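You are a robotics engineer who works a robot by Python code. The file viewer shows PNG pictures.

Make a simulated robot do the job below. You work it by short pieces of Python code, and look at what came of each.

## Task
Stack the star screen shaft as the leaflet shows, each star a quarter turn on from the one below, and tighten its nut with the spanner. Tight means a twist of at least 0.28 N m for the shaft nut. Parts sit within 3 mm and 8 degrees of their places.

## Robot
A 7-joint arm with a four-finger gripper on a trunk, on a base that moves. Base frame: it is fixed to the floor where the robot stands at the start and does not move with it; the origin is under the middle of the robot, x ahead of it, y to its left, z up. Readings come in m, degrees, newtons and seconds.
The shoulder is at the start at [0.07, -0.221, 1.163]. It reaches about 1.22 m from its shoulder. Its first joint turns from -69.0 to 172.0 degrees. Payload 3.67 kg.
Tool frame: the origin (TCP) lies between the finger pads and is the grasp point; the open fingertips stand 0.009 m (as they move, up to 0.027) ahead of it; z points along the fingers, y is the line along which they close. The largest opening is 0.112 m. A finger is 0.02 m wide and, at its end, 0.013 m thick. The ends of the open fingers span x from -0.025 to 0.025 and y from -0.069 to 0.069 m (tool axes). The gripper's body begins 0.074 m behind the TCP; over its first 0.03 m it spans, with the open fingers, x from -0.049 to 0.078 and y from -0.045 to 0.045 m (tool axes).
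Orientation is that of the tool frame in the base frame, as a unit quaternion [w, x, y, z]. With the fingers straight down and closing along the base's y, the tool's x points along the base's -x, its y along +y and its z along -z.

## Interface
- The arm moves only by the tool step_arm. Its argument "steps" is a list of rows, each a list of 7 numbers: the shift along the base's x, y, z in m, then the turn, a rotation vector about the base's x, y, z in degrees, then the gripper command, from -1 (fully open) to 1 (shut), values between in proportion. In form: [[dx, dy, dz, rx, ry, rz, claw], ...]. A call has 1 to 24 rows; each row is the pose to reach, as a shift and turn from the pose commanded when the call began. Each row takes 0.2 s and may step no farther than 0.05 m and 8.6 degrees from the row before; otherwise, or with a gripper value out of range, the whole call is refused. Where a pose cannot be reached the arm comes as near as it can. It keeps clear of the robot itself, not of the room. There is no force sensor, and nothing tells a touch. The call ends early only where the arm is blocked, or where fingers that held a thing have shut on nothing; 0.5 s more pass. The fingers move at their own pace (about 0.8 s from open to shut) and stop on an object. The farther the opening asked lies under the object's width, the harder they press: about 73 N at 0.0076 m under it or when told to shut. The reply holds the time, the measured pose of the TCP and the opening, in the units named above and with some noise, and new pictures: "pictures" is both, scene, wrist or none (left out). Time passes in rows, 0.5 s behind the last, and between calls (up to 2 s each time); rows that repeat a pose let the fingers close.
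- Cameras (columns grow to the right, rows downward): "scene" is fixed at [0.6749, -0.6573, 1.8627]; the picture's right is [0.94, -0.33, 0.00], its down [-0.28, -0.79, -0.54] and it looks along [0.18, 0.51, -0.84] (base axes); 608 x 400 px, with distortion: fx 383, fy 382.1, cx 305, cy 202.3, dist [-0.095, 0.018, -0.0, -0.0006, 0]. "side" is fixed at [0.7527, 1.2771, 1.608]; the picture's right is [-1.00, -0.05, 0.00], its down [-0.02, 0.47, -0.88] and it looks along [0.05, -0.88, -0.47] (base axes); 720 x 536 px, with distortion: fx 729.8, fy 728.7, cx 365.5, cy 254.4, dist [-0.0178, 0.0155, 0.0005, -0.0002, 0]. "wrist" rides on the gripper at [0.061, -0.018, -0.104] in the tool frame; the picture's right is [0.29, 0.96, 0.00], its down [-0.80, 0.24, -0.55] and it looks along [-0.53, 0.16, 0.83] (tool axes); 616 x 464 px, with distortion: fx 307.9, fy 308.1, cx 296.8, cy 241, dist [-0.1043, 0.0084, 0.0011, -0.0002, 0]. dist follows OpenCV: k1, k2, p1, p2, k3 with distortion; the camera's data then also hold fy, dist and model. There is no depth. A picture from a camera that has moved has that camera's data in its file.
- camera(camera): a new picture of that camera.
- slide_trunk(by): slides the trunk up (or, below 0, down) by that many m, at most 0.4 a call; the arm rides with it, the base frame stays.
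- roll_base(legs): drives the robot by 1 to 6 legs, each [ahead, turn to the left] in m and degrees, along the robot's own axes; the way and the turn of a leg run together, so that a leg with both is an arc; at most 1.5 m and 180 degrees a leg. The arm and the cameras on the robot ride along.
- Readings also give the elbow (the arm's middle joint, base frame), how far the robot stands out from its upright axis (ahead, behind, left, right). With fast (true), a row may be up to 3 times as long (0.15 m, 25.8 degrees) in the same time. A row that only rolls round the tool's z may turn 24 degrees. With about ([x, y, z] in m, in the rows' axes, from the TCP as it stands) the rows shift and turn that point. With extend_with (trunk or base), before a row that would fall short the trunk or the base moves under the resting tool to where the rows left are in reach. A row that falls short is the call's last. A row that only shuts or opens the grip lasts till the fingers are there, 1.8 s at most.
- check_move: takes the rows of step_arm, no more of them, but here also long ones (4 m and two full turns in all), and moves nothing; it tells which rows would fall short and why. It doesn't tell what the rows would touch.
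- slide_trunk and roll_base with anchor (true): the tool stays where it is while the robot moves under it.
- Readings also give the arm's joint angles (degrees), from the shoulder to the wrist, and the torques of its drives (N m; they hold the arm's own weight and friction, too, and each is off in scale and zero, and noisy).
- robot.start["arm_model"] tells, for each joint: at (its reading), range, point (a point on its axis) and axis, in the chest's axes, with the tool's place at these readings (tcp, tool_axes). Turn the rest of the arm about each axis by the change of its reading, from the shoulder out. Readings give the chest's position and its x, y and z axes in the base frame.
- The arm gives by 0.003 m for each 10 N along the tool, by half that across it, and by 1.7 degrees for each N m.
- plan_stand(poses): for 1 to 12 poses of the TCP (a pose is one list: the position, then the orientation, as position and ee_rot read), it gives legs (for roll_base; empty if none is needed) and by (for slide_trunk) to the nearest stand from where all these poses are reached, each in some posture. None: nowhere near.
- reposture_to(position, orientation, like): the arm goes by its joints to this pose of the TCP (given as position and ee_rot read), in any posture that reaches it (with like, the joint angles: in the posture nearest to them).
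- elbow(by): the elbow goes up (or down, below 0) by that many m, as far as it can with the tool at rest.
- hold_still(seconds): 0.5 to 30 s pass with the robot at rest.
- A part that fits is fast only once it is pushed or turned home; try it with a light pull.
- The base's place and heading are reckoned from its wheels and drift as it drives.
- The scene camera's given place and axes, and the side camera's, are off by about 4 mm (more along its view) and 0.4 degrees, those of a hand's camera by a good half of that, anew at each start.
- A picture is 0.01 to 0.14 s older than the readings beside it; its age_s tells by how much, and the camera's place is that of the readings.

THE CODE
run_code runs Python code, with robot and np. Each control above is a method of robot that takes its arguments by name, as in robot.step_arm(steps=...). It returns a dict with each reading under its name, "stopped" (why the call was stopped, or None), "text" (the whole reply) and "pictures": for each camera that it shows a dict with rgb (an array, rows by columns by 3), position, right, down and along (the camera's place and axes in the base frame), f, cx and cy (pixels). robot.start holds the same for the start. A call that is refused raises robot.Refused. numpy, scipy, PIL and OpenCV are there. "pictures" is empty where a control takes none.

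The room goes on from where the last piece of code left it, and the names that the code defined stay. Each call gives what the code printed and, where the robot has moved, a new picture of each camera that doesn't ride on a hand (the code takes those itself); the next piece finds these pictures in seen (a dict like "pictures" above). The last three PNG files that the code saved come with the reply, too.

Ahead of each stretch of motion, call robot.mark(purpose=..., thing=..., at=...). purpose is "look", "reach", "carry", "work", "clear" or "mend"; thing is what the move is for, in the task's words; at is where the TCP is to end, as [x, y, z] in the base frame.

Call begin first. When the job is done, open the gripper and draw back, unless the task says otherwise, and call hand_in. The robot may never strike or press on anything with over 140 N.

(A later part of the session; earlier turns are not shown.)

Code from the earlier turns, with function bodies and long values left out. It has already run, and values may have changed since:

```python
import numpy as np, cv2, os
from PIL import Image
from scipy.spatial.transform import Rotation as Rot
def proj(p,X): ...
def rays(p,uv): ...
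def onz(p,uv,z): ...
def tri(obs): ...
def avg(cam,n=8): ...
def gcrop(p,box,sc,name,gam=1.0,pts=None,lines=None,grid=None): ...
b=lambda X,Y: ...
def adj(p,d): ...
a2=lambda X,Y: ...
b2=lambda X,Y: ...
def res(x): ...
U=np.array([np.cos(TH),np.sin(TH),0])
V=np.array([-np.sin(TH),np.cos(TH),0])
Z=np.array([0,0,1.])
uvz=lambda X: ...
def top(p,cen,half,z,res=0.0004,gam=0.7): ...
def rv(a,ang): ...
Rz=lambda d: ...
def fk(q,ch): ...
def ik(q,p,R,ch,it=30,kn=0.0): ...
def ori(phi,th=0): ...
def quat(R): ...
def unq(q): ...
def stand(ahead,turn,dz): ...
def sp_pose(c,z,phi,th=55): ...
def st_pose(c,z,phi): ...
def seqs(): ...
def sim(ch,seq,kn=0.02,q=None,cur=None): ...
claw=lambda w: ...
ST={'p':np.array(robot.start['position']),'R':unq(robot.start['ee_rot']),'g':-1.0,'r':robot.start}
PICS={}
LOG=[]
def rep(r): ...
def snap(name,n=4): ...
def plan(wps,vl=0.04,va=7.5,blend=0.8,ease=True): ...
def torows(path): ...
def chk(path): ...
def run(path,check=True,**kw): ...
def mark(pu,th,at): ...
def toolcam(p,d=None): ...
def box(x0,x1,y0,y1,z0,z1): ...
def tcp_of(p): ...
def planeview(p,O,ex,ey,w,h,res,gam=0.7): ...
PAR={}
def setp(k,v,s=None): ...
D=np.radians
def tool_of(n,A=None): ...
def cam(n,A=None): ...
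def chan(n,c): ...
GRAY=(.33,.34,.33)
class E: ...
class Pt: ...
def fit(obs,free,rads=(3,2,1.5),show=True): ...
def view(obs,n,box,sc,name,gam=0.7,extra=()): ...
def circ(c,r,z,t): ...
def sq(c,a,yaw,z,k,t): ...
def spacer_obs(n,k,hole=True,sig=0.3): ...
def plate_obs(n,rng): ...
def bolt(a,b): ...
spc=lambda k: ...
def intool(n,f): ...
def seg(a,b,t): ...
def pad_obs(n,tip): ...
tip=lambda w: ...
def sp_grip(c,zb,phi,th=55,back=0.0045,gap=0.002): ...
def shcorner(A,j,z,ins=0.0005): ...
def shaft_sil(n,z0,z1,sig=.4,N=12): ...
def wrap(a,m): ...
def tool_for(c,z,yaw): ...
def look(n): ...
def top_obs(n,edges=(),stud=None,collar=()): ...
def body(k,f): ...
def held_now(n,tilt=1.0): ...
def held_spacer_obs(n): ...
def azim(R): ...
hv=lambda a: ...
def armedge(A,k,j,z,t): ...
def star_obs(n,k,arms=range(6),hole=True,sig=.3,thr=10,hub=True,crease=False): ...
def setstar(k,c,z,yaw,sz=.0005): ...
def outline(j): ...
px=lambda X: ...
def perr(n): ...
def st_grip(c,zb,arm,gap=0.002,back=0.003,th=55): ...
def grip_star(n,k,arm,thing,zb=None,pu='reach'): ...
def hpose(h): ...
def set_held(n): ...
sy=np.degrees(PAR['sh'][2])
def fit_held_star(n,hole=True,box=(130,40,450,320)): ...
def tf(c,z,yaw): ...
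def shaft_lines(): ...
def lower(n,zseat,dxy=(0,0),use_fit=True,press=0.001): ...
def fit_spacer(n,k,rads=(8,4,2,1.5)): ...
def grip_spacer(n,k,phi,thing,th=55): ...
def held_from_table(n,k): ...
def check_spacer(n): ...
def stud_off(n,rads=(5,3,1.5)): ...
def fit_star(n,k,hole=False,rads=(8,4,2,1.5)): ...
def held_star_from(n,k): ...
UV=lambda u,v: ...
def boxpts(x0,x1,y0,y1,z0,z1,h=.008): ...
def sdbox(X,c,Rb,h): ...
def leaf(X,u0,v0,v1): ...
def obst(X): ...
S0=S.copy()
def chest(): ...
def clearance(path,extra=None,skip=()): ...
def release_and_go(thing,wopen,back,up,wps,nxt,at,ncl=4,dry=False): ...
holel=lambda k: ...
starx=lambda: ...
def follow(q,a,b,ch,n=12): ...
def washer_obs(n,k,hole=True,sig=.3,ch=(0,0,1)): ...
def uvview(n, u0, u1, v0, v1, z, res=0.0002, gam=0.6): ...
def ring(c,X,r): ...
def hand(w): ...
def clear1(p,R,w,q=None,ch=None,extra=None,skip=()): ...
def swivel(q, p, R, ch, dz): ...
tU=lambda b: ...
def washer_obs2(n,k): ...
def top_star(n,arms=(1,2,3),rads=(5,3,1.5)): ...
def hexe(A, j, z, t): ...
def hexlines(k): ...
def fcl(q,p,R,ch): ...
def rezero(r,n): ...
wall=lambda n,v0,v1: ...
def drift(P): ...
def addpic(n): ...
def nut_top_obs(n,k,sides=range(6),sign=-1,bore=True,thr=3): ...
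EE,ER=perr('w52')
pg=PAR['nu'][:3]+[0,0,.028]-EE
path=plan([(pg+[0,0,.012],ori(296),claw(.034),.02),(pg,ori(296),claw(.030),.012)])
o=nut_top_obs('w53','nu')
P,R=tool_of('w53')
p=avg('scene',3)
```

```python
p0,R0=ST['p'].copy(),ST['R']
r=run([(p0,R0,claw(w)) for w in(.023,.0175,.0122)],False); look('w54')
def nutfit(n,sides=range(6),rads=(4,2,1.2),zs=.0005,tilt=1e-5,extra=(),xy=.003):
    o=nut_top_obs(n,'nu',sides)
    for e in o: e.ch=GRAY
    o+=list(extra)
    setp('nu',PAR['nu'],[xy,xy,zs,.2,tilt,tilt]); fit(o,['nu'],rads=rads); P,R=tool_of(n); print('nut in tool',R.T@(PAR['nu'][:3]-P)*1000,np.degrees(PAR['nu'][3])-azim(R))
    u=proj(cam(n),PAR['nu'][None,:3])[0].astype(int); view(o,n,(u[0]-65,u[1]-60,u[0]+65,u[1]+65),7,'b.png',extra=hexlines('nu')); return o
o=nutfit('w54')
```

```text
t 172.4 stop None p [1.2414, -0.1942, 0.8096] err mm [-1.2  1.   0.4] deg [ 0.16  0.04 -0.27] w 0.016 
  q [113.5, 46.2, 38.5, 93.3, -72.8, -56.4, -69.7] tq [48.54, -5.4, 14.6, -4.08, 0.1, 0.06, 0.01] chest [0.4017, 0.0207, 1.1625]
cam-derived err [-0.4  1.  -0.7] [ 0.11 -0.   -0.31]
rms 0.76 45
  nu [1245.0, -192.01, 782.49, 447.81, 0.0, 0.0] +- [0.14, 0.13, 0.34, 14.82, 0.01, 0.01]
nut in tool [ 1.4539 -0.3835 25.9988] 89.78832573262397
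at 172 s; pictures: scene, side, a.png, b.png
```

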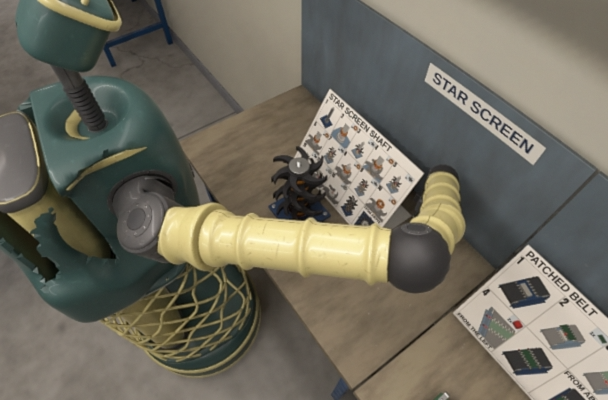

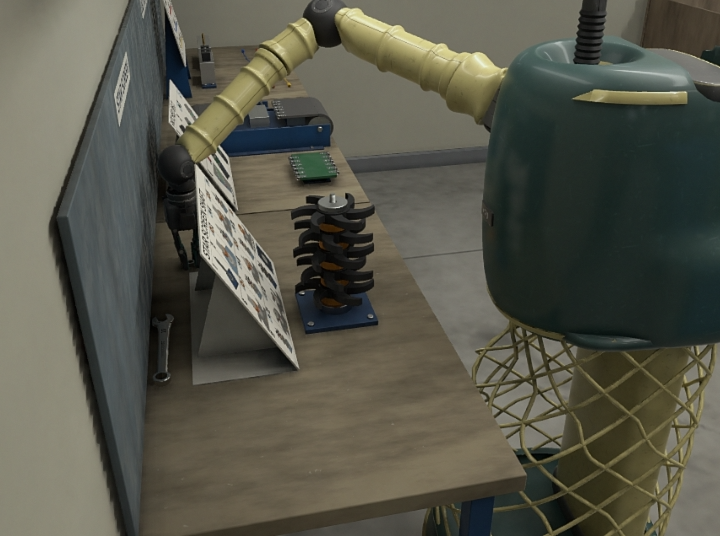

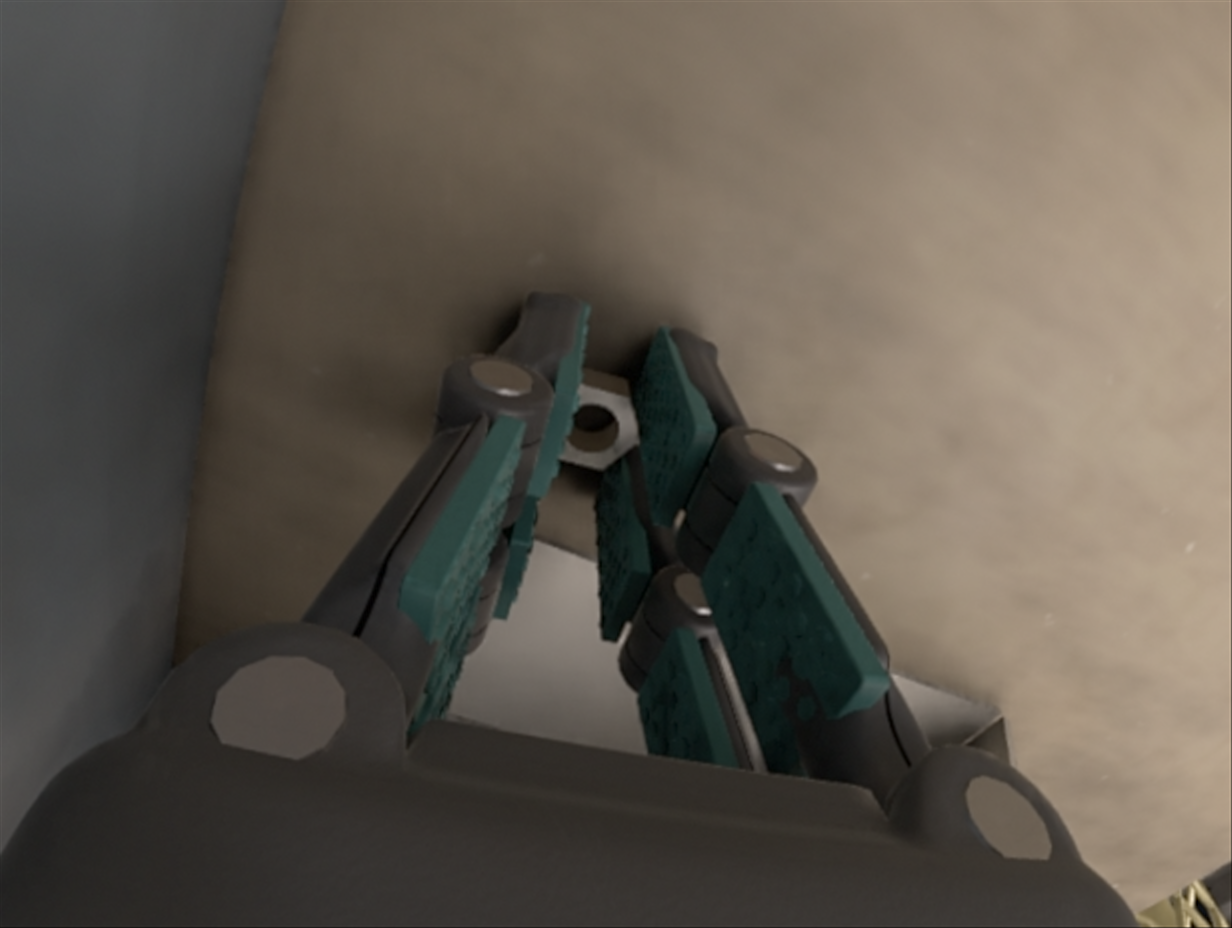

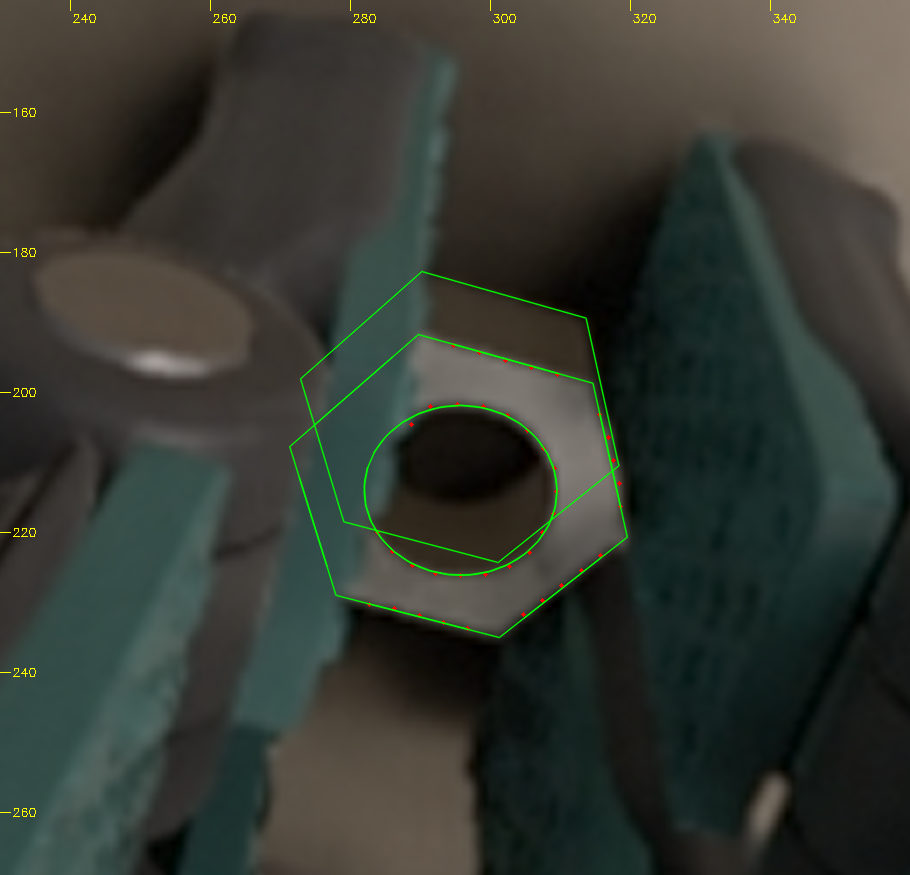

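```python
SW=np.r_[S0+[0,.0003],1.0478]
EE=np.array([.001,.0035,0.]); NZ=.028
top=SW+[0,0,NZ]-EE
def W(u,v,z): return u*U+v*V+z*Z
for ph in (30,50,70):
    wps=[(W(1.135,-.555,.875),ori(296),ST['g'],.03),(W(1.04,-.56,.99),ori(296+ (ph+64)*.3),ST['g']),(W(.92,-.42,1.11),ori(296+(ph+64)*.7),ST['g']),(top+[0,0,.035],ori(ph),ST['g'])]
    path=plan(wps,va=8.3); print(ph,len(path),chk(path)); clearance(path)
```

```text
30 18 every row is in reach
{'leaf': (0.0148, 'wrist', 0), 'nb': (0.1607, 'camera', 3), 'wall': (0.0356, 'camera', 0), 'shaft': (0.0371, 'finger', 16), 'stack': (0.0617, 'finger', 14)} [ 141.   46.   59.  136.  -60.  -74. -123.]
50 18 every row is in reach
{'leaf': (0.0149, 'wrist', 0), 'nb': (0.1615, 'camera', 3), 'wall': (0.0357, 'camera', 0), 'shaft': (0.0371, 'finger', 16), 'stack': (0.0617, 'finger', 14)} [ 140.   47.   60.  136.  -60.  -75. -142.]
70 21 every row is in reach
{'leaf': (0.0147, 'wrist', 0), 'nb': (0.1612, 'camera', 3), 'wall': (0.0356, 'camera', 0), 'shaft': (0.037, 'finger', 19), 'stack': (0.0617, 'finger', 17)} [ 138.   48.   62.  136.  -61.  -76. -162.]
at 172 s; pictures: scene, side
```

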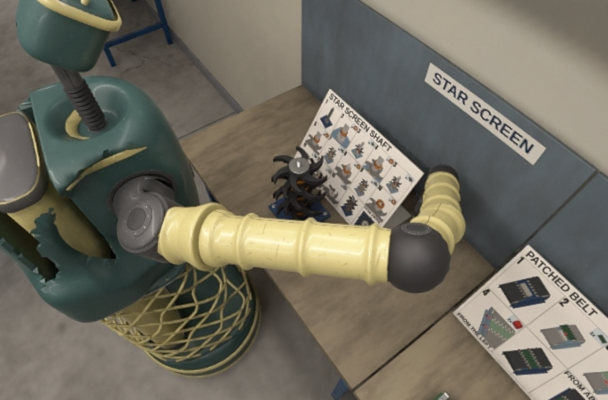

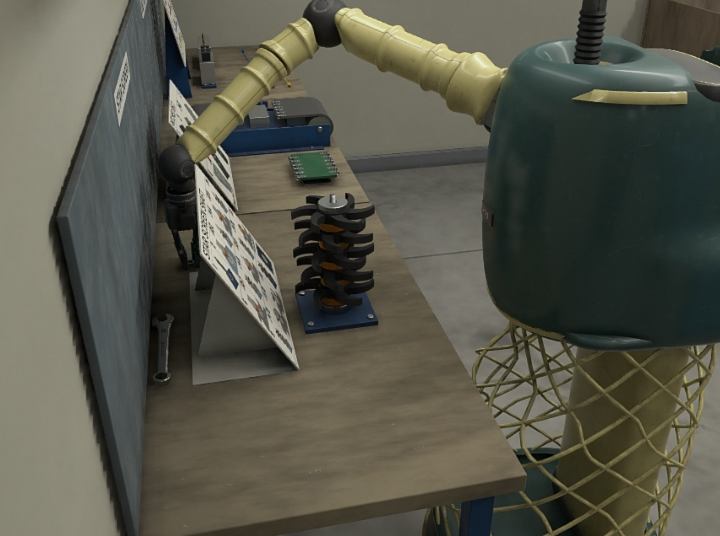

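```python
ph=60; Rn=ori(ph)
wps=[(ST['p']+[0,0,.012]-.002*V,ori(296),ST['g'],.015),(W(1.13,-.555,.875),ori(298),ST['g'],.035),(W(1.02,-.555,.99),ori(296+ (ph+64)*.3),ST['g'],.045),(W(.87,-.41,1.115),ori(296+(ph+64)*.75),ST['g'],.045),(top-Rn@[.015,.003,.025],Rn,ST['g'])]
path=plan(wps,va=8.3); print(len(path)); c=clearance(path); assert min(v[0] for v in c.values())>.01
mark('carry','shaft nut',top); r=run(path); look('w55'); stud_off('w55');
gcrop(PICS['w55'],(230,100,370,260),6,'b.png',.8);
```

```text
19
{'leaf': (0.0137, 'wrist', 0), 'nb': (0.163, 'camera', 3), 'wall': (0.035, 'camera', 0), 'shaft': (0.0271, 'finger', 18), 'stack': (0.0521, 'finger', 18)} [ 140.   48.   59.  138.  -61.  -75. -152.]
t 176.7 stop None p [0.8745, -0.0286, 1.1019] err mm [-3.1 -1.1  1.1] deg [0.14 0.21 0.16] w 0.016 
  q [140.4, 49.0, 59.4, 138.6, -61.0, -74.7, -151.8] tq [29.01, -7.74, 12.44, -8.89, -0.12, -0.19, 0.19] chest [0.4013, 0.0224, 1.1623]
cam-derived err [-3.5 -1.   0.4] [0.1  0.07 0.26]
stud offset mm [1.354  1.7898] 7
at 177 s; pictures: scene, side, a.png, c.png, b.png
```

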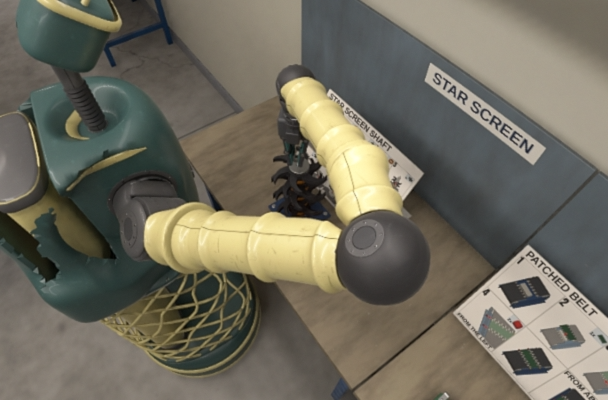

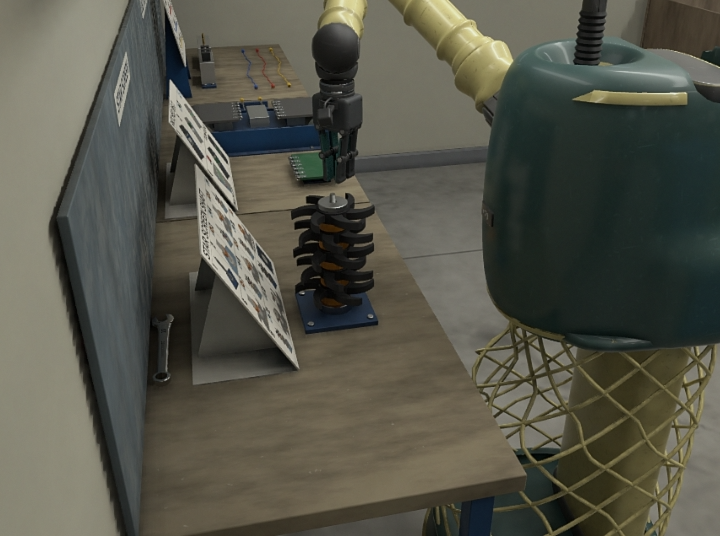

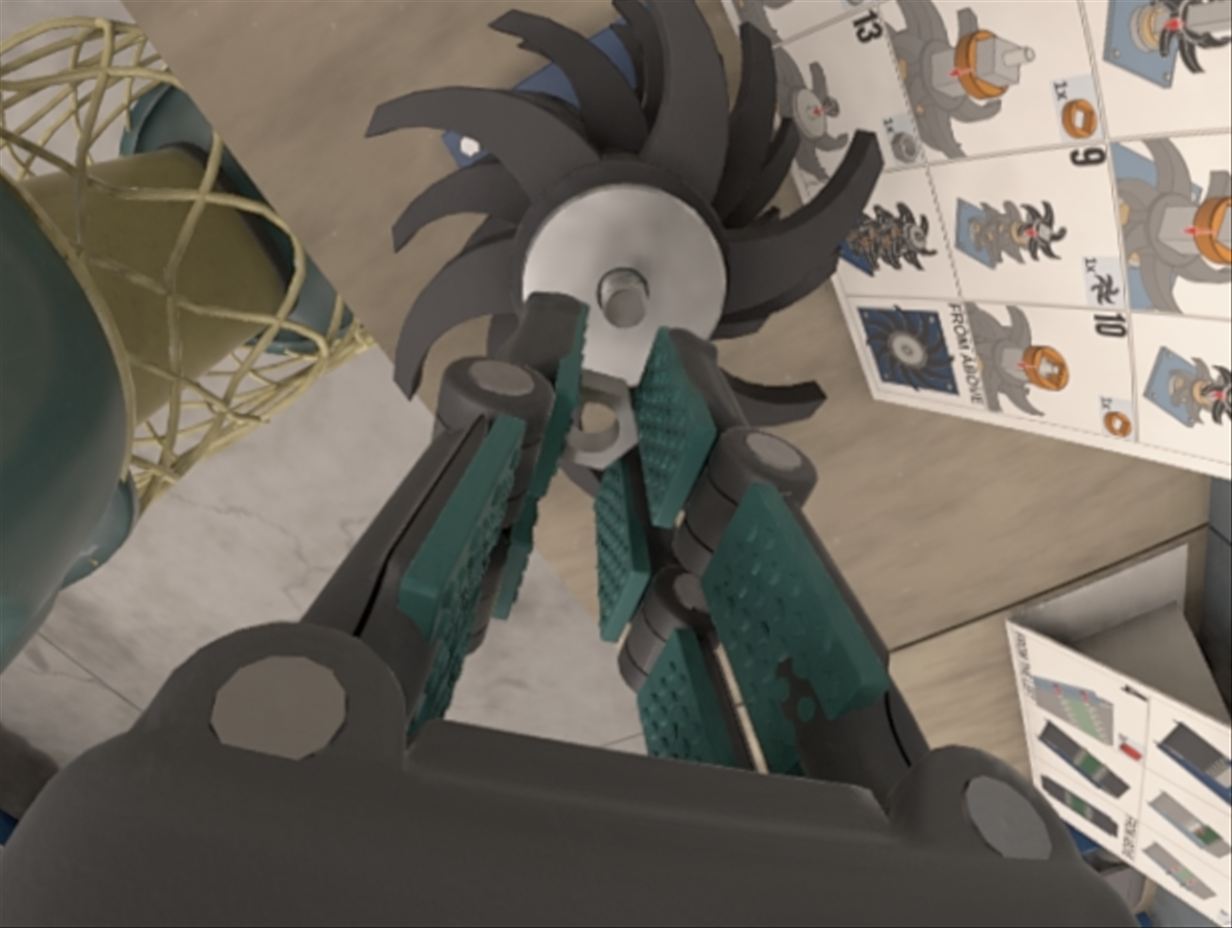

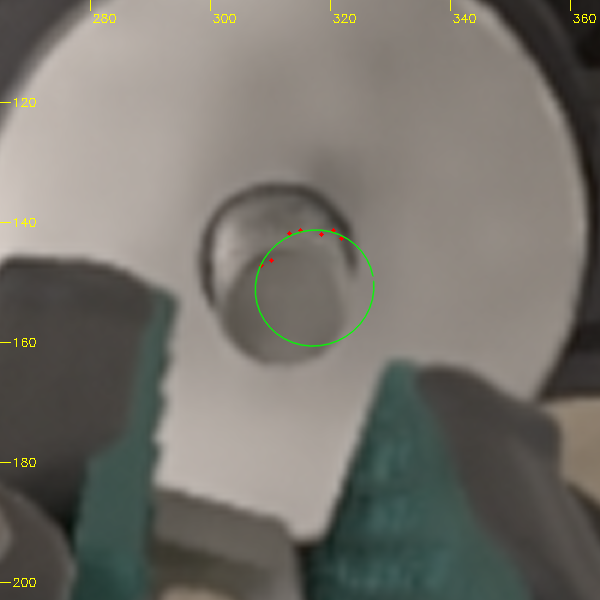

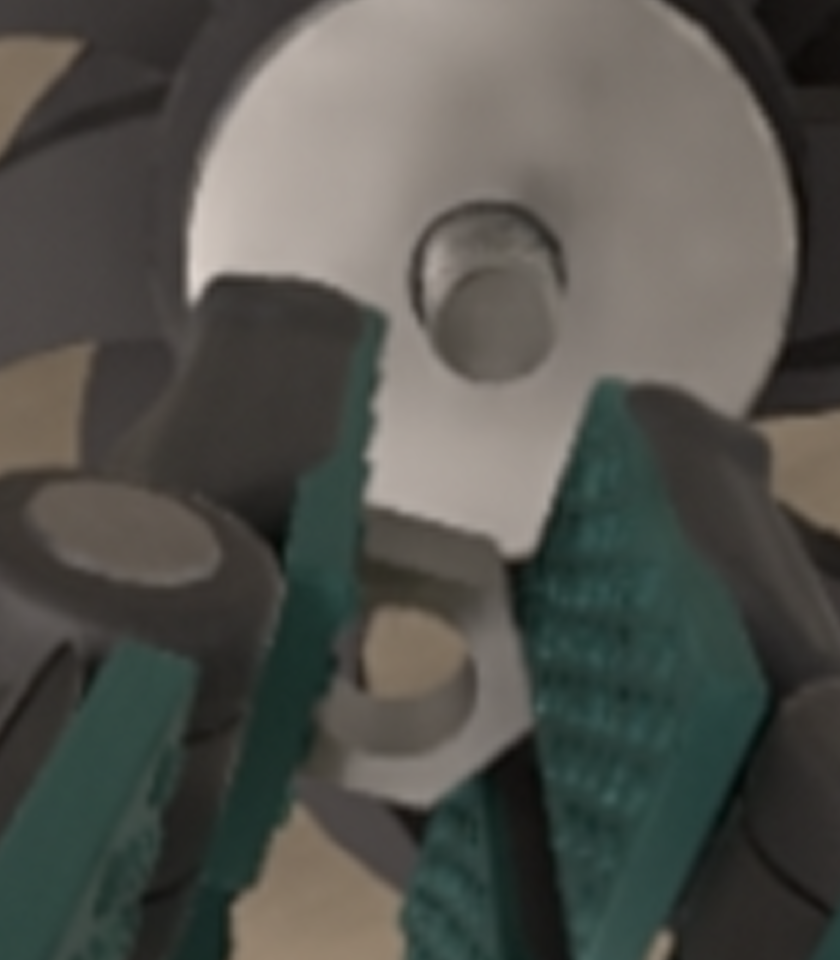

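```python
setp('wa',[0,0,1.0285,.029,.0066],[.0007,.0007,.001,.0003,.0005]); setp('sr',[.00505],[.0002])
def wash_obs(n,a0,a1,k=30): return E(n,lambda A,t:circ(SW[:2]+A['wa'][:2],A['wa'][3],A['wa'][2],t),D(np.linspace(a0,a1,k)),GRAY,-1,10)
def hole_obs(n,a0,a1,k=14): return E(n,lambda A,t:circ(SW[:2]+A['wa'][:2],A['wa'][4],A['wa'][2],t),D(np.linspace(a0,a1,k)),GRAY,1,5)
def stud_obs(n,a0=0,a1=350,sign=0,k=30): return E(n,lambda A,t:circ(SW,A['sr'][0],SW[2],t),D(np.linspace(a0,a1,k)),GRAY,sign,4)
def loose(n,s=.002,sz=.0007): setp('c_'+n,PAR['c_'+n],[s,s,sz]+[D(.05)]*3)
addpic('w55'); loose('w55')
o=[wash_obs('w55',-50,150),hole_obs('w55',-20,150),stud_obs('w55',sign=1)]
fit(o[:1],['c_w55'],rads=(8,4),show=False); fit(o,['c_w55','wa','sr'],rads=(2,1.2))
view(o,'w55',(250,80,380,210),7,'b.png'); print(perr('w55')[0])
P,R=tool_of('w55'); print('stud in tool',R.T@(SW-P))
# the held nut
setp('hn',[0,0,.028,0],[.001,.001,.0005,.1])
def heldnut(n,f):
    def g(A,t):
        P,R=tool_of(n,A); X=f(A,t)@Rz(90+np.degrees(A['hn'][3])).T*[1,-1,-1]+A['hn'][:3]; return X@R.T+P
    return g
def held_obs(n):
    return [E(n,heldnut(n,lambda A,t:hexe(A,4,0,t)),np.linspace(.2,.8,6),GRAY,0,4),E(n,heldnut(n,lambda A,t:hexe(A,1,.0096,t)),np.linspace(.1,.6,6),GRAY,0,4),E(n,heldnut(n,lambda A,t:hexe(A,2,.0096,t)),np.linspace(.2,.8,6),GRAY,-1,4),E(n,heldnut(n,lambda A,t:circ([0,0],.006,.0096,t)),D(np.linspace(70,210,12)),GRAY,1,4)]
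o2=held_obs('w55')+held_obs('w54'); fit(o2,['hn']); view(o2,'w55',(250,160,340,250),9,'c.png');
```

```text
rms 0.89 75
  c_w55 [2.84, 1.89, 0.23, 0.04, 0.0, 3.15] +- [0.07, 0.22, 0.65, 0.87, 0.87, 0.87]
  wa [0.52, -0.98, 1028.53, 28.69, 6.9] +- [0.08, 0.25, 0.84, 0.17, 0.09]
  sr [5.18] +- [0.04]
[-0.0006  0.0009  0.0006]
stud in tool [0.018  0.0034 0.0537]
rms 0.66 61
  hn [0.52, -0.07, 27.65, -1.64] +- [0.14, 0.07, 0.27, 12.43]
at 177 s; pictures: b.png, c.png
```

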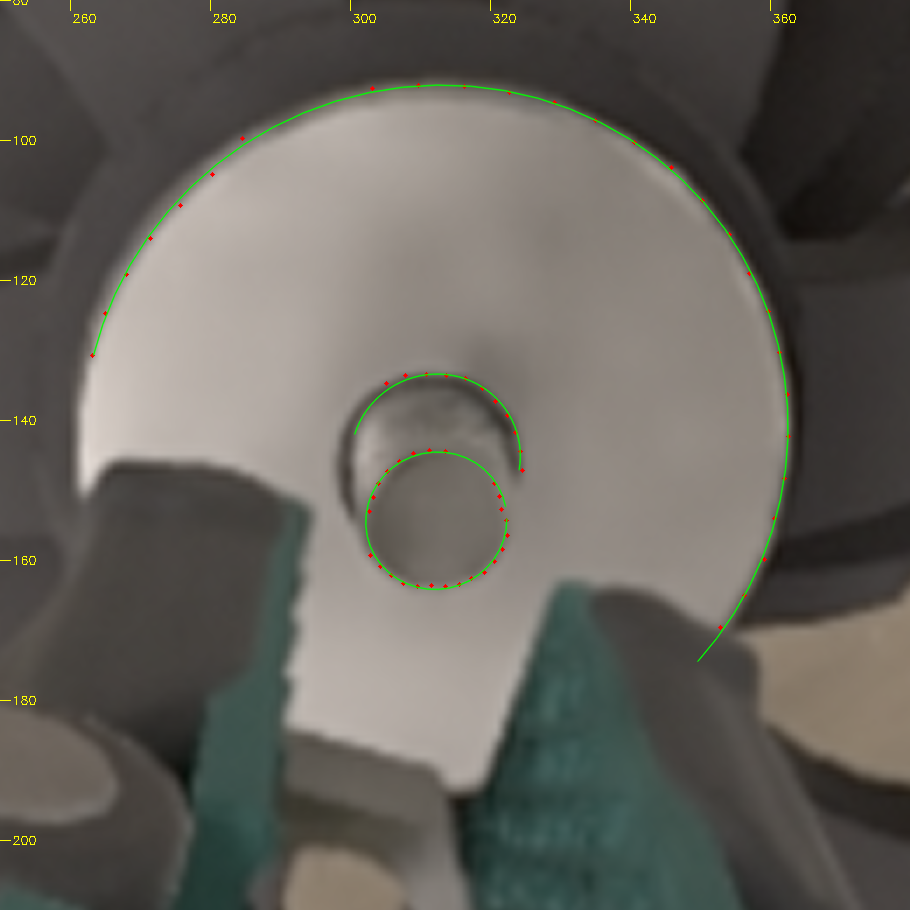

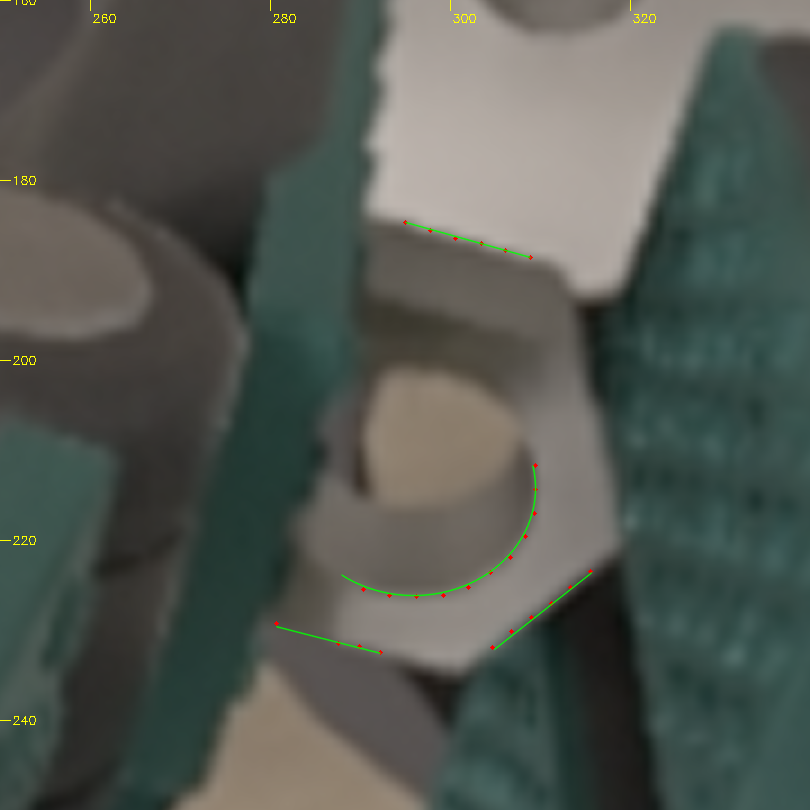

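```python
EE,ER=perr('w55'); Rn=ER.T@ori(60.4); HN=PAR['hn'][:3].copy()
def nut_to(z,R=None): return np.r_[SW[:2],z]-ori(60)@HN-EE
path=plan([(nut_to(SW[2]+.011),Rn,ST['g'],.015),(nut_to(SW[2]+.003),Rn,ST['g'],.008)]); print(len(path))
r=run(path); look('w56'); loose('w56')
o=[wash_obs('w56',-20,130),hole_obs('w56',0,100)]
fit(o[:1],['c_w56'],rads=(8,4),show=False); fit(o,['c_w56'],rads=(2,1.2))
view(o,'w56',(240,110,370,240),7,'b.png',extra=[circ(SW,.0052,SW[2],np.linspace(0,6.3,30))]); print(perr('w56')[0])
P,R=tool_of('w56'); print('stud - nut in tool',(R.T@(SW-P)-HN)*1000); gcrop(PICS['w56'],(260,160,340,240),10,'c.png',.8);
```

```text
5
t 178.0 stop None p [0.8878, -0.0147, 1.0776] err mm [-1.4 -0.8 -0.2] deg [ 0.35  0.34 -0.06] w 0.016 
  q [137.9, 46.8, 58.0, 137.6, -63.7, -72.0, -150.9] tq [32.22, -6.87, 12.99, -7.82, -0.01, 0.01, 0.14] chest [0.4014, 0.0225, 1.1623]
cam-derived err [-1.8 -1.4 -0.4] [0.28 0.28 0.03]
rms 0.82 36
  c_w56 [2.13, 2.04, -0.51, 0.04, 0.04, 3.16] +- [0.07, 0.12, 0.39, 0.87, 0.87, 0.87]
[ 0.0004  0.0006 -0.001 ]
stud - nut in tool [-0.2988 -0.8658  1.4136]
at 178 s; pictures: scene, side, a.png, b.png, c.png
```

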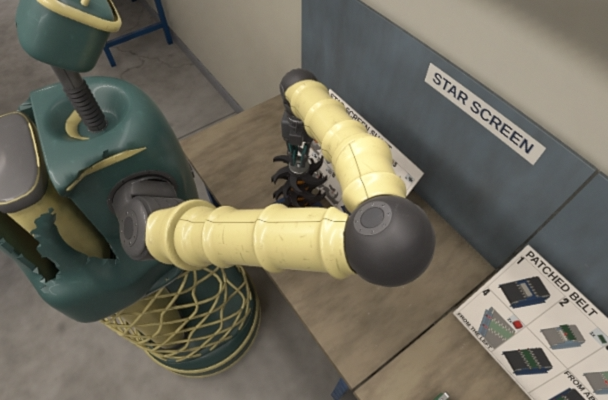

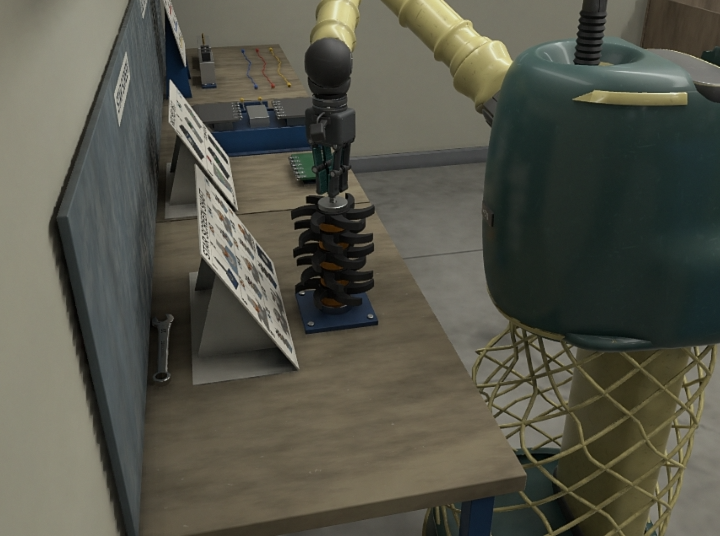

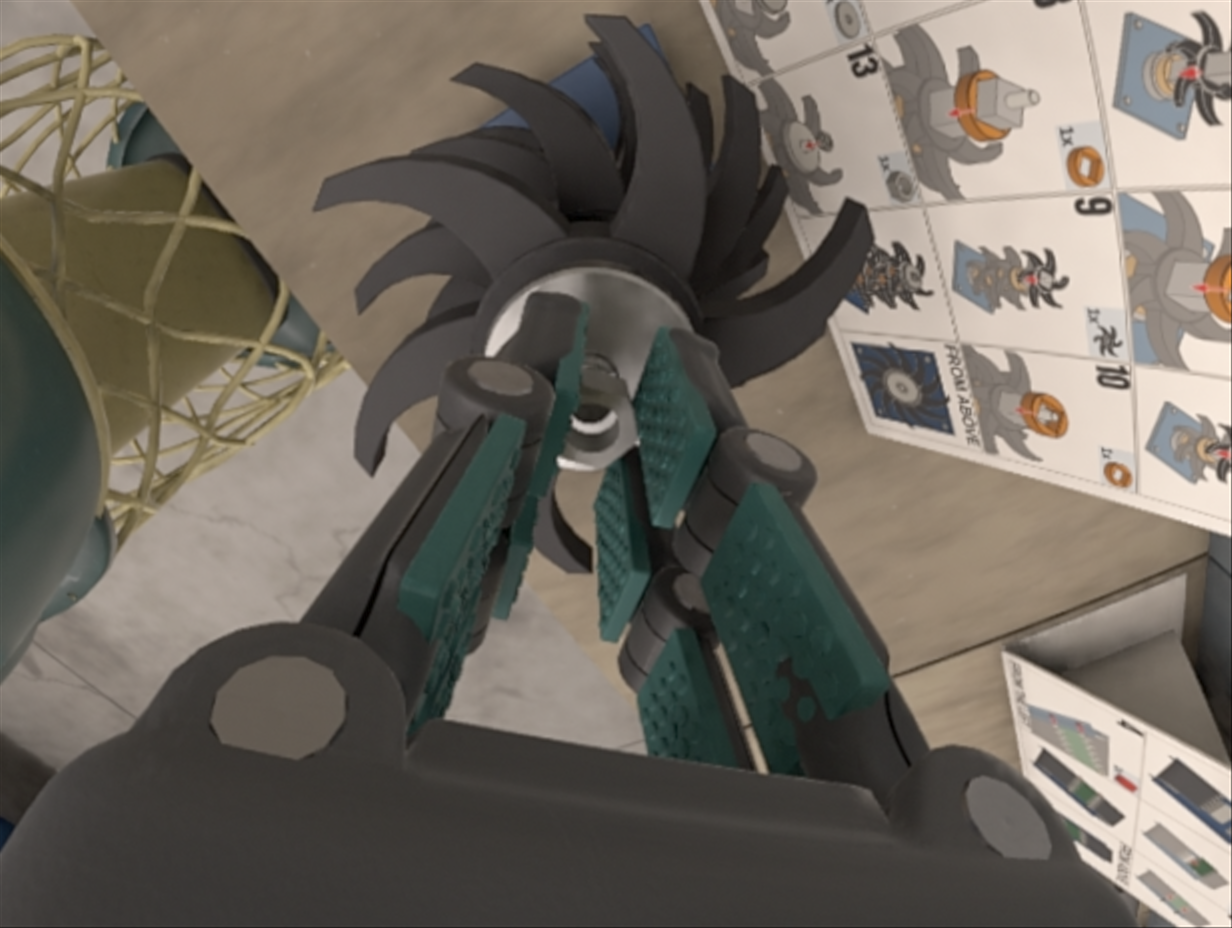

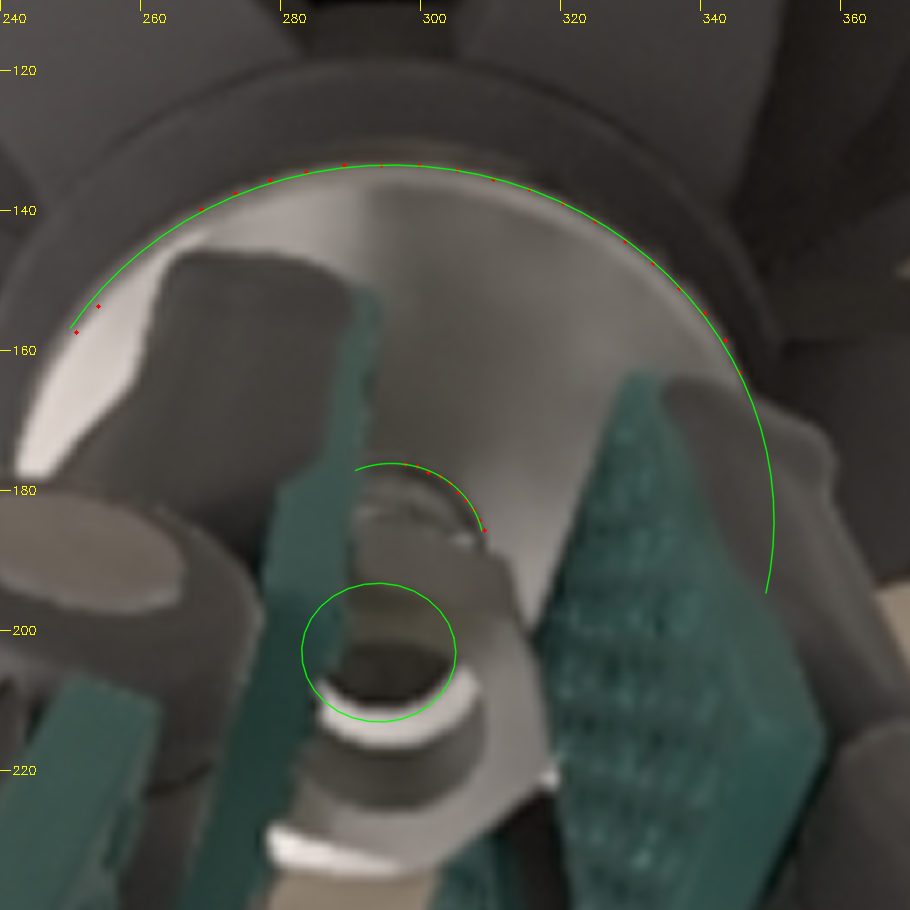

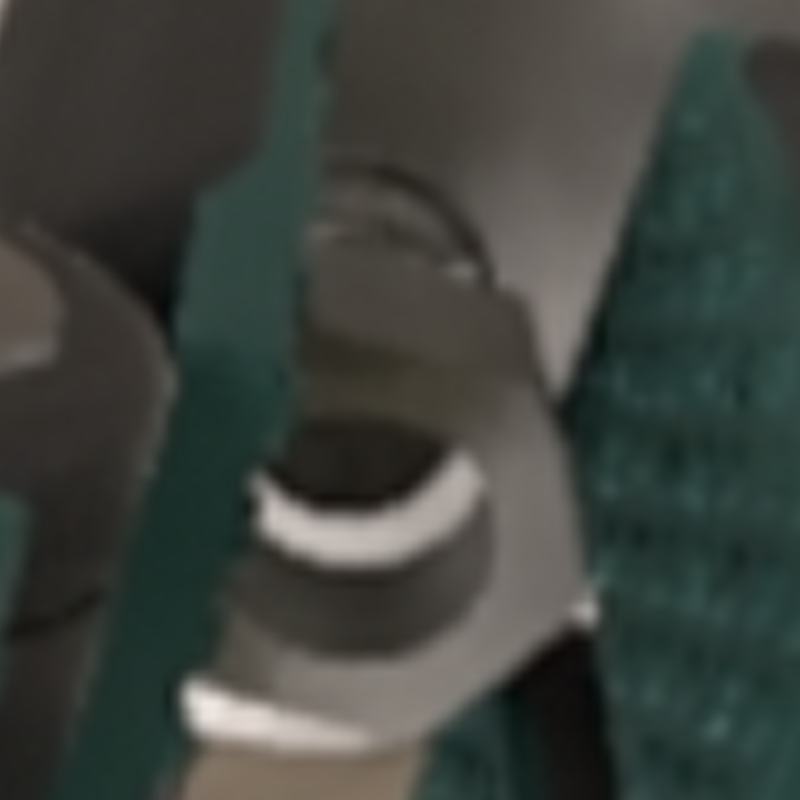

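```python
setp('sz',[1.0478],[.0015])
def stud_obs(n,a0=0,a1=350,sign=0,k=30): return E(n,lambda A,t:circ(SW,A['sr'][0],A['sz'][0],t),D(np.linspace(a0,a1,k)),GRAY,sign,4)
setstar('s5',S0,.997,sy,.0003)
for n in('w55','w56'): addpic(n); loose(n,.003,.0006)
so=lambda n,arms: star_obs(n,'s5',arms=arms,crease=False,hole=False,hub=False,thr=12)
o=so('w55',(5,0,1,2))+so('w56',(5,0,1,2)); fit(o,['c_w55','c_w56'],rads=(8,4),show=False)
o+=[hole_obs('w55',-20,150),stud_obs('w55',sign=1),hole_obs('w56',0,100),stud_obs('w56',205,305,1,12)]
setp('wa',[0,0,1.0285,.029,.0069],[.0007,.0007,.001,.0003,.0005])
fit(o,['c_w55','c_w56','s5','wa','sr','sz'],rads=(4,2,1.2))
view(o,'w56',(140,0,450,250),4,'b.png'); view(o,'w56',(240,110,370,240),7,'c.png')
P,R=tool_of('w56'); print('stud - nut in tool',(R.T@(np.r_[SW[:2],PAR['sz']]-P)-HN)*1000, perr('w56')[0])
```

```text
rms 0.83 148
  c_w55 [2.88, 2.56, -0.32, -0.3, -0.12, 2.2] +- [0.08, 0.25, 0.33, 0.84, 0.84, 0.81]
  c_w56 [1.91, 2.62, -0.6, 0.25, 0.07, 4.1] +- [0.11, 0.27, 0.32, 0.86, 0.84, 0.81]
  s5 [888.55, -11.55, 997.22, 280.2, 0.0, 0.0] +- [0.09, 0.25, 0.25, 1.23, 0.1, 0.1]
  wa [-0.1, -0.35, 1029.78, 29.0, 7.55] +- [0.1, 0.26, 0.68, 0.3, 0.1]
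  sr [5.27] +- [0.05]
  sz [1045.1] +- [0.66]
stud - nut in tool [-0.7066 -0.3723  4.0239] [ 0.0002  0.0012 -0.001 ]
at 178 s; pictures: b.png, c.png
```

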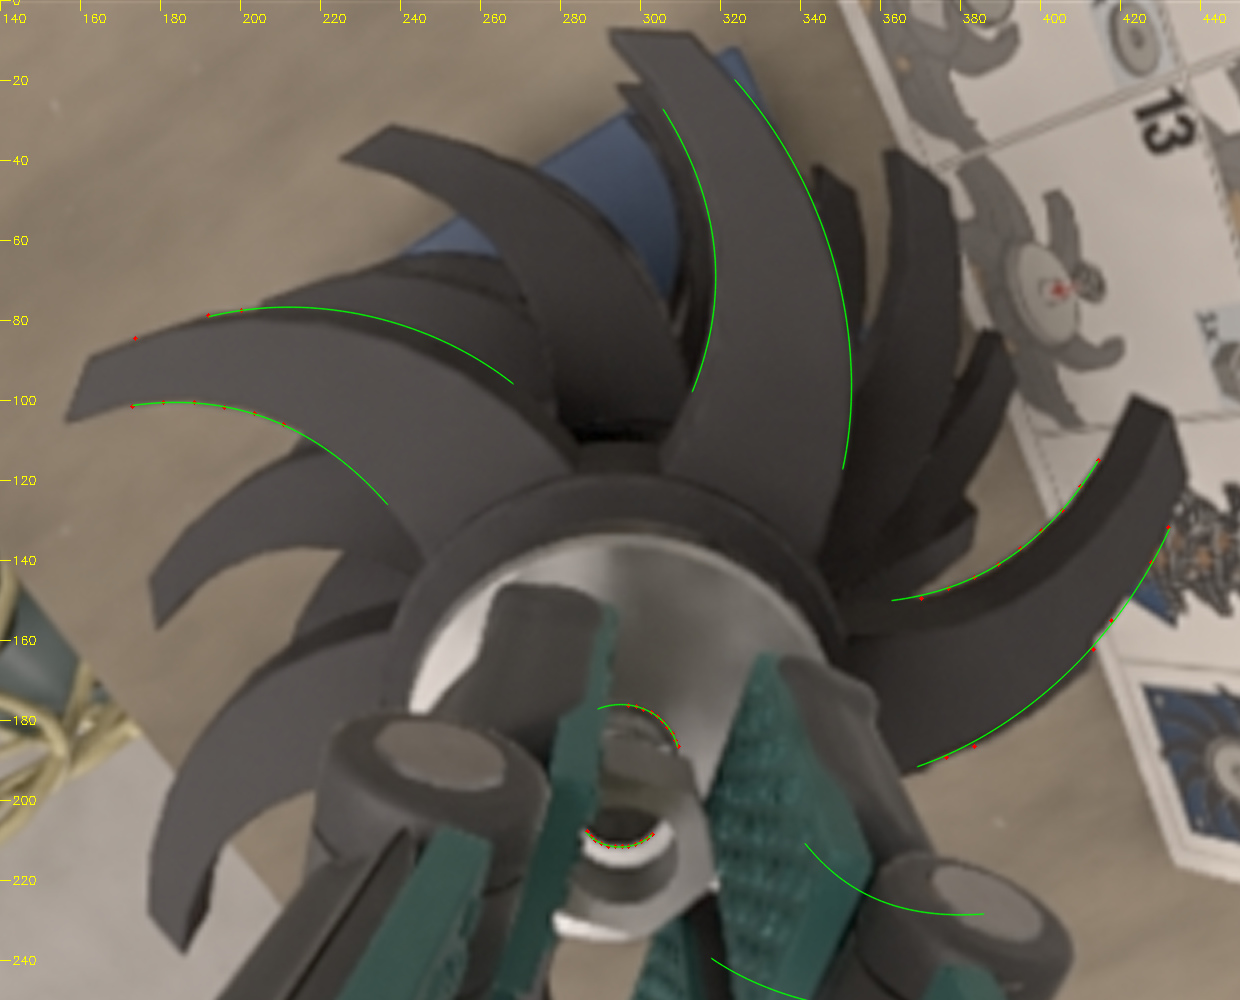

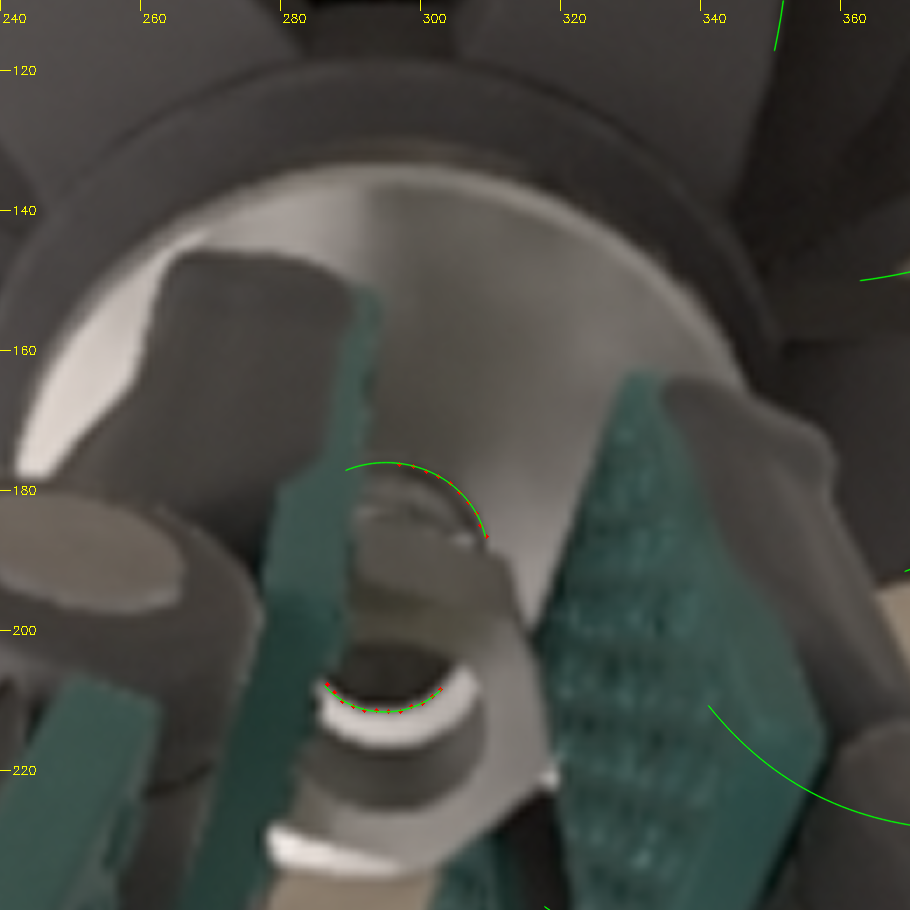

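```python
p0=ST['p'].copy(); Rn=Rot.from_rotvec(D(np.array([-.18,-.2,0]))).as_matrix()@ST['R']; d=ori(60)@[-.0003,-.0004,0]
r=run([(p0+d+[0,0,-.002],Rn,ST['g']),(p0+d+[0,0,-.005],Rn,ST['g'])],False); look('w57')
def starfit(n,show=True,thr=12):
    loose(n,.003,.003); f=azim(tcp_of(PICS[n])[1]); arms=[j for j in range(6) if -95<wrap(sy+60*j-f)<85]
    o=star_obs(n,'s5',arms=arms,crease=False,hole=False,hub=False,thr=thr); fit(o,['c_'+n],rads=(6,3,1.5),show=show); P,R=tool_of(n)
    print('TCP - stud axis mm',((P-SW)[:2]*1000).round(2),'z',P[2].round(4),'perr',(perr(n)[0]*1000).round(2)); return o
o=starfit('w57'); view(o,'w57',(140,0,450,250),4,'b.png'); gcrop(PICS['w57'],(260,160,340,240),10,'c.png',.8);
```

```text
t 178.8 stop None p [0.887, -0.0159, 1.0726] err mm [-1.7 -1.9 -0.2] deg [0.3  0.01 0.04] w 0.016 
  q [137.8, 46.6, 57.6, 138.1, -64.6, -71.6, -150.3] tq [30.86, -6.13, 12.99, -7.29, -0.11, 0.08, 0.09] chest [0.4013, 0.0224, 1.1623]
cam-derived err [-1.5 -1.9 -0.2] [ 0.28 -0.    0.11]
Traceback (most recent call last):
  File "code84", line 7, in <module>
    o=starfit('w57'); view(o,'w57',(140,0,450,250),4,'b.png'); gcrop(PICS['w57'],(260,160,340,240),10,'c.png',.8);
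  File "code84", line 4, in starfit
    loose(n,.003,.003); f=azim(tcp_of(PICS[n])[1]); arms=[j for j in range(6) if -95<wrap(sy+60*j-f)<85]
                                                                                     ~~~~^^^^^^^^^^^
TypeError: wrap() missing 1 required positional argument: 'm'
at 179 s; pictures: scene, side, a.png
```

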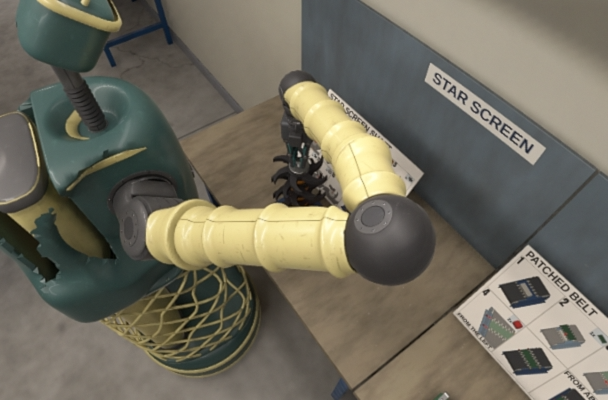

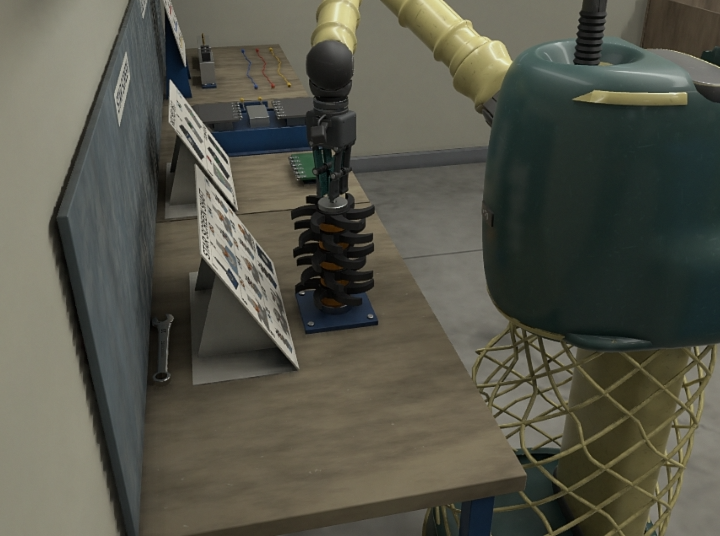

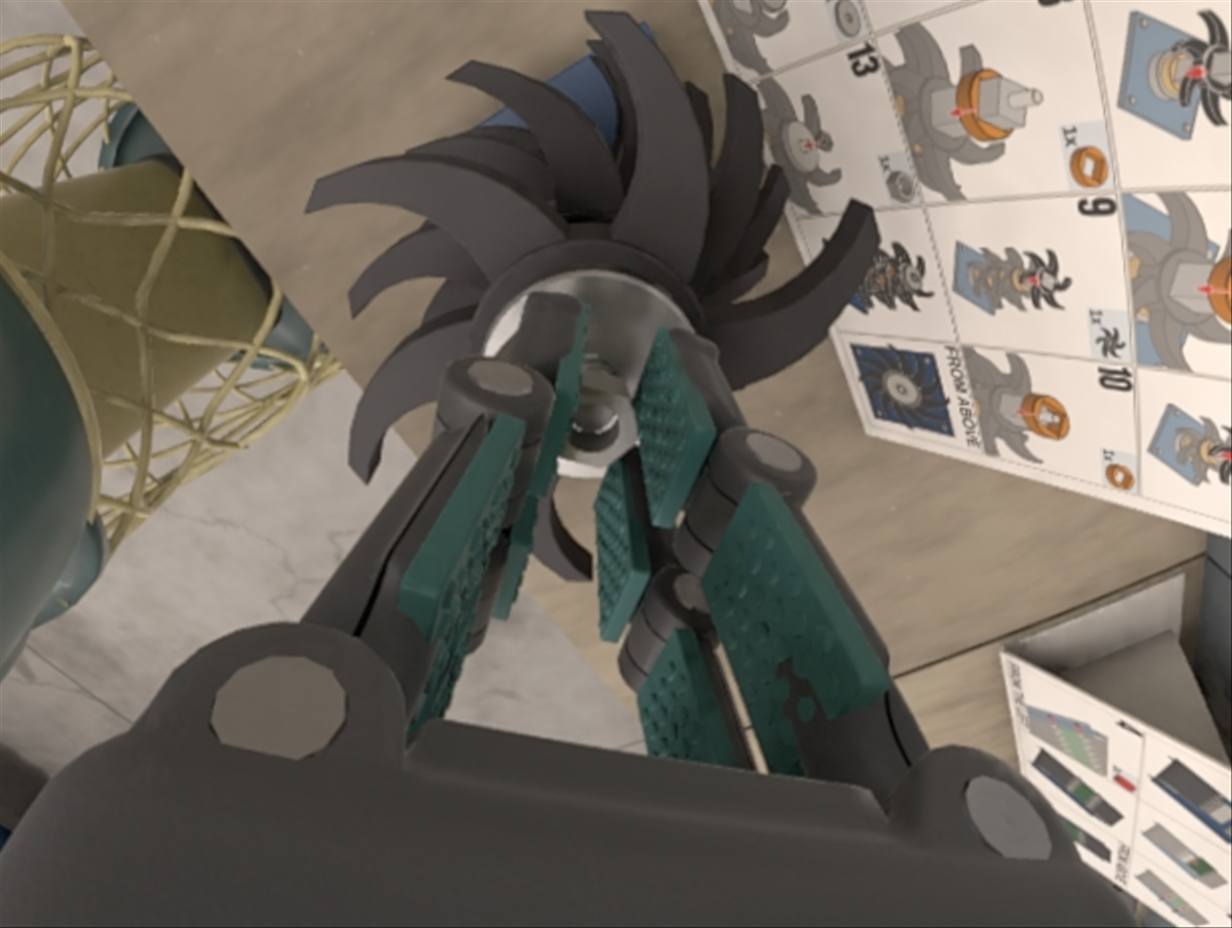

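```python
def starfit(n,show=True,thr=12):
    loose(n,.003,.003); f=azim(tcp_of(PICS[n])[1]); arms=[j for j in range(6) if -60<wrap(sy+60*j-f,360)<125]
    o=star_obs(n,'s5',arms=arms,crease=False,hole=False,hub=False,thr=thr); fit(o,['c_'+n],rads=(6,3,1.5),show=show); P,R=tool_of(n)
    print('TCP - stud axis mm',((P-SW)[:2]*1000).round(2),'z',P[2].round(4),'perr',(perr(n)[0]*1000).round(2)); return o
for j in range(6): print(j,proj(cam('w57'),body('s5',lambda A,t:armedge(A,'cv',j,A['std'][3],t))(PAR,np.array([.073]))))
a=np.hstack([gcrop(PICS[n],(270,165,330,240),10,None,.7) for n in('w56','w57')]); Image.fromarray(a).save('c.png')
```

```text
0 [[435.5722 131.2952]]
1 [[324.7392  15.983 ]]
2 [[170.3262  83.0445]]
3 [[174.2296 221.3039]]
4 [[275.8333 284.2683]]
5 [[388.1518 252.1344]]
at 179 s; pictures: c.png
```

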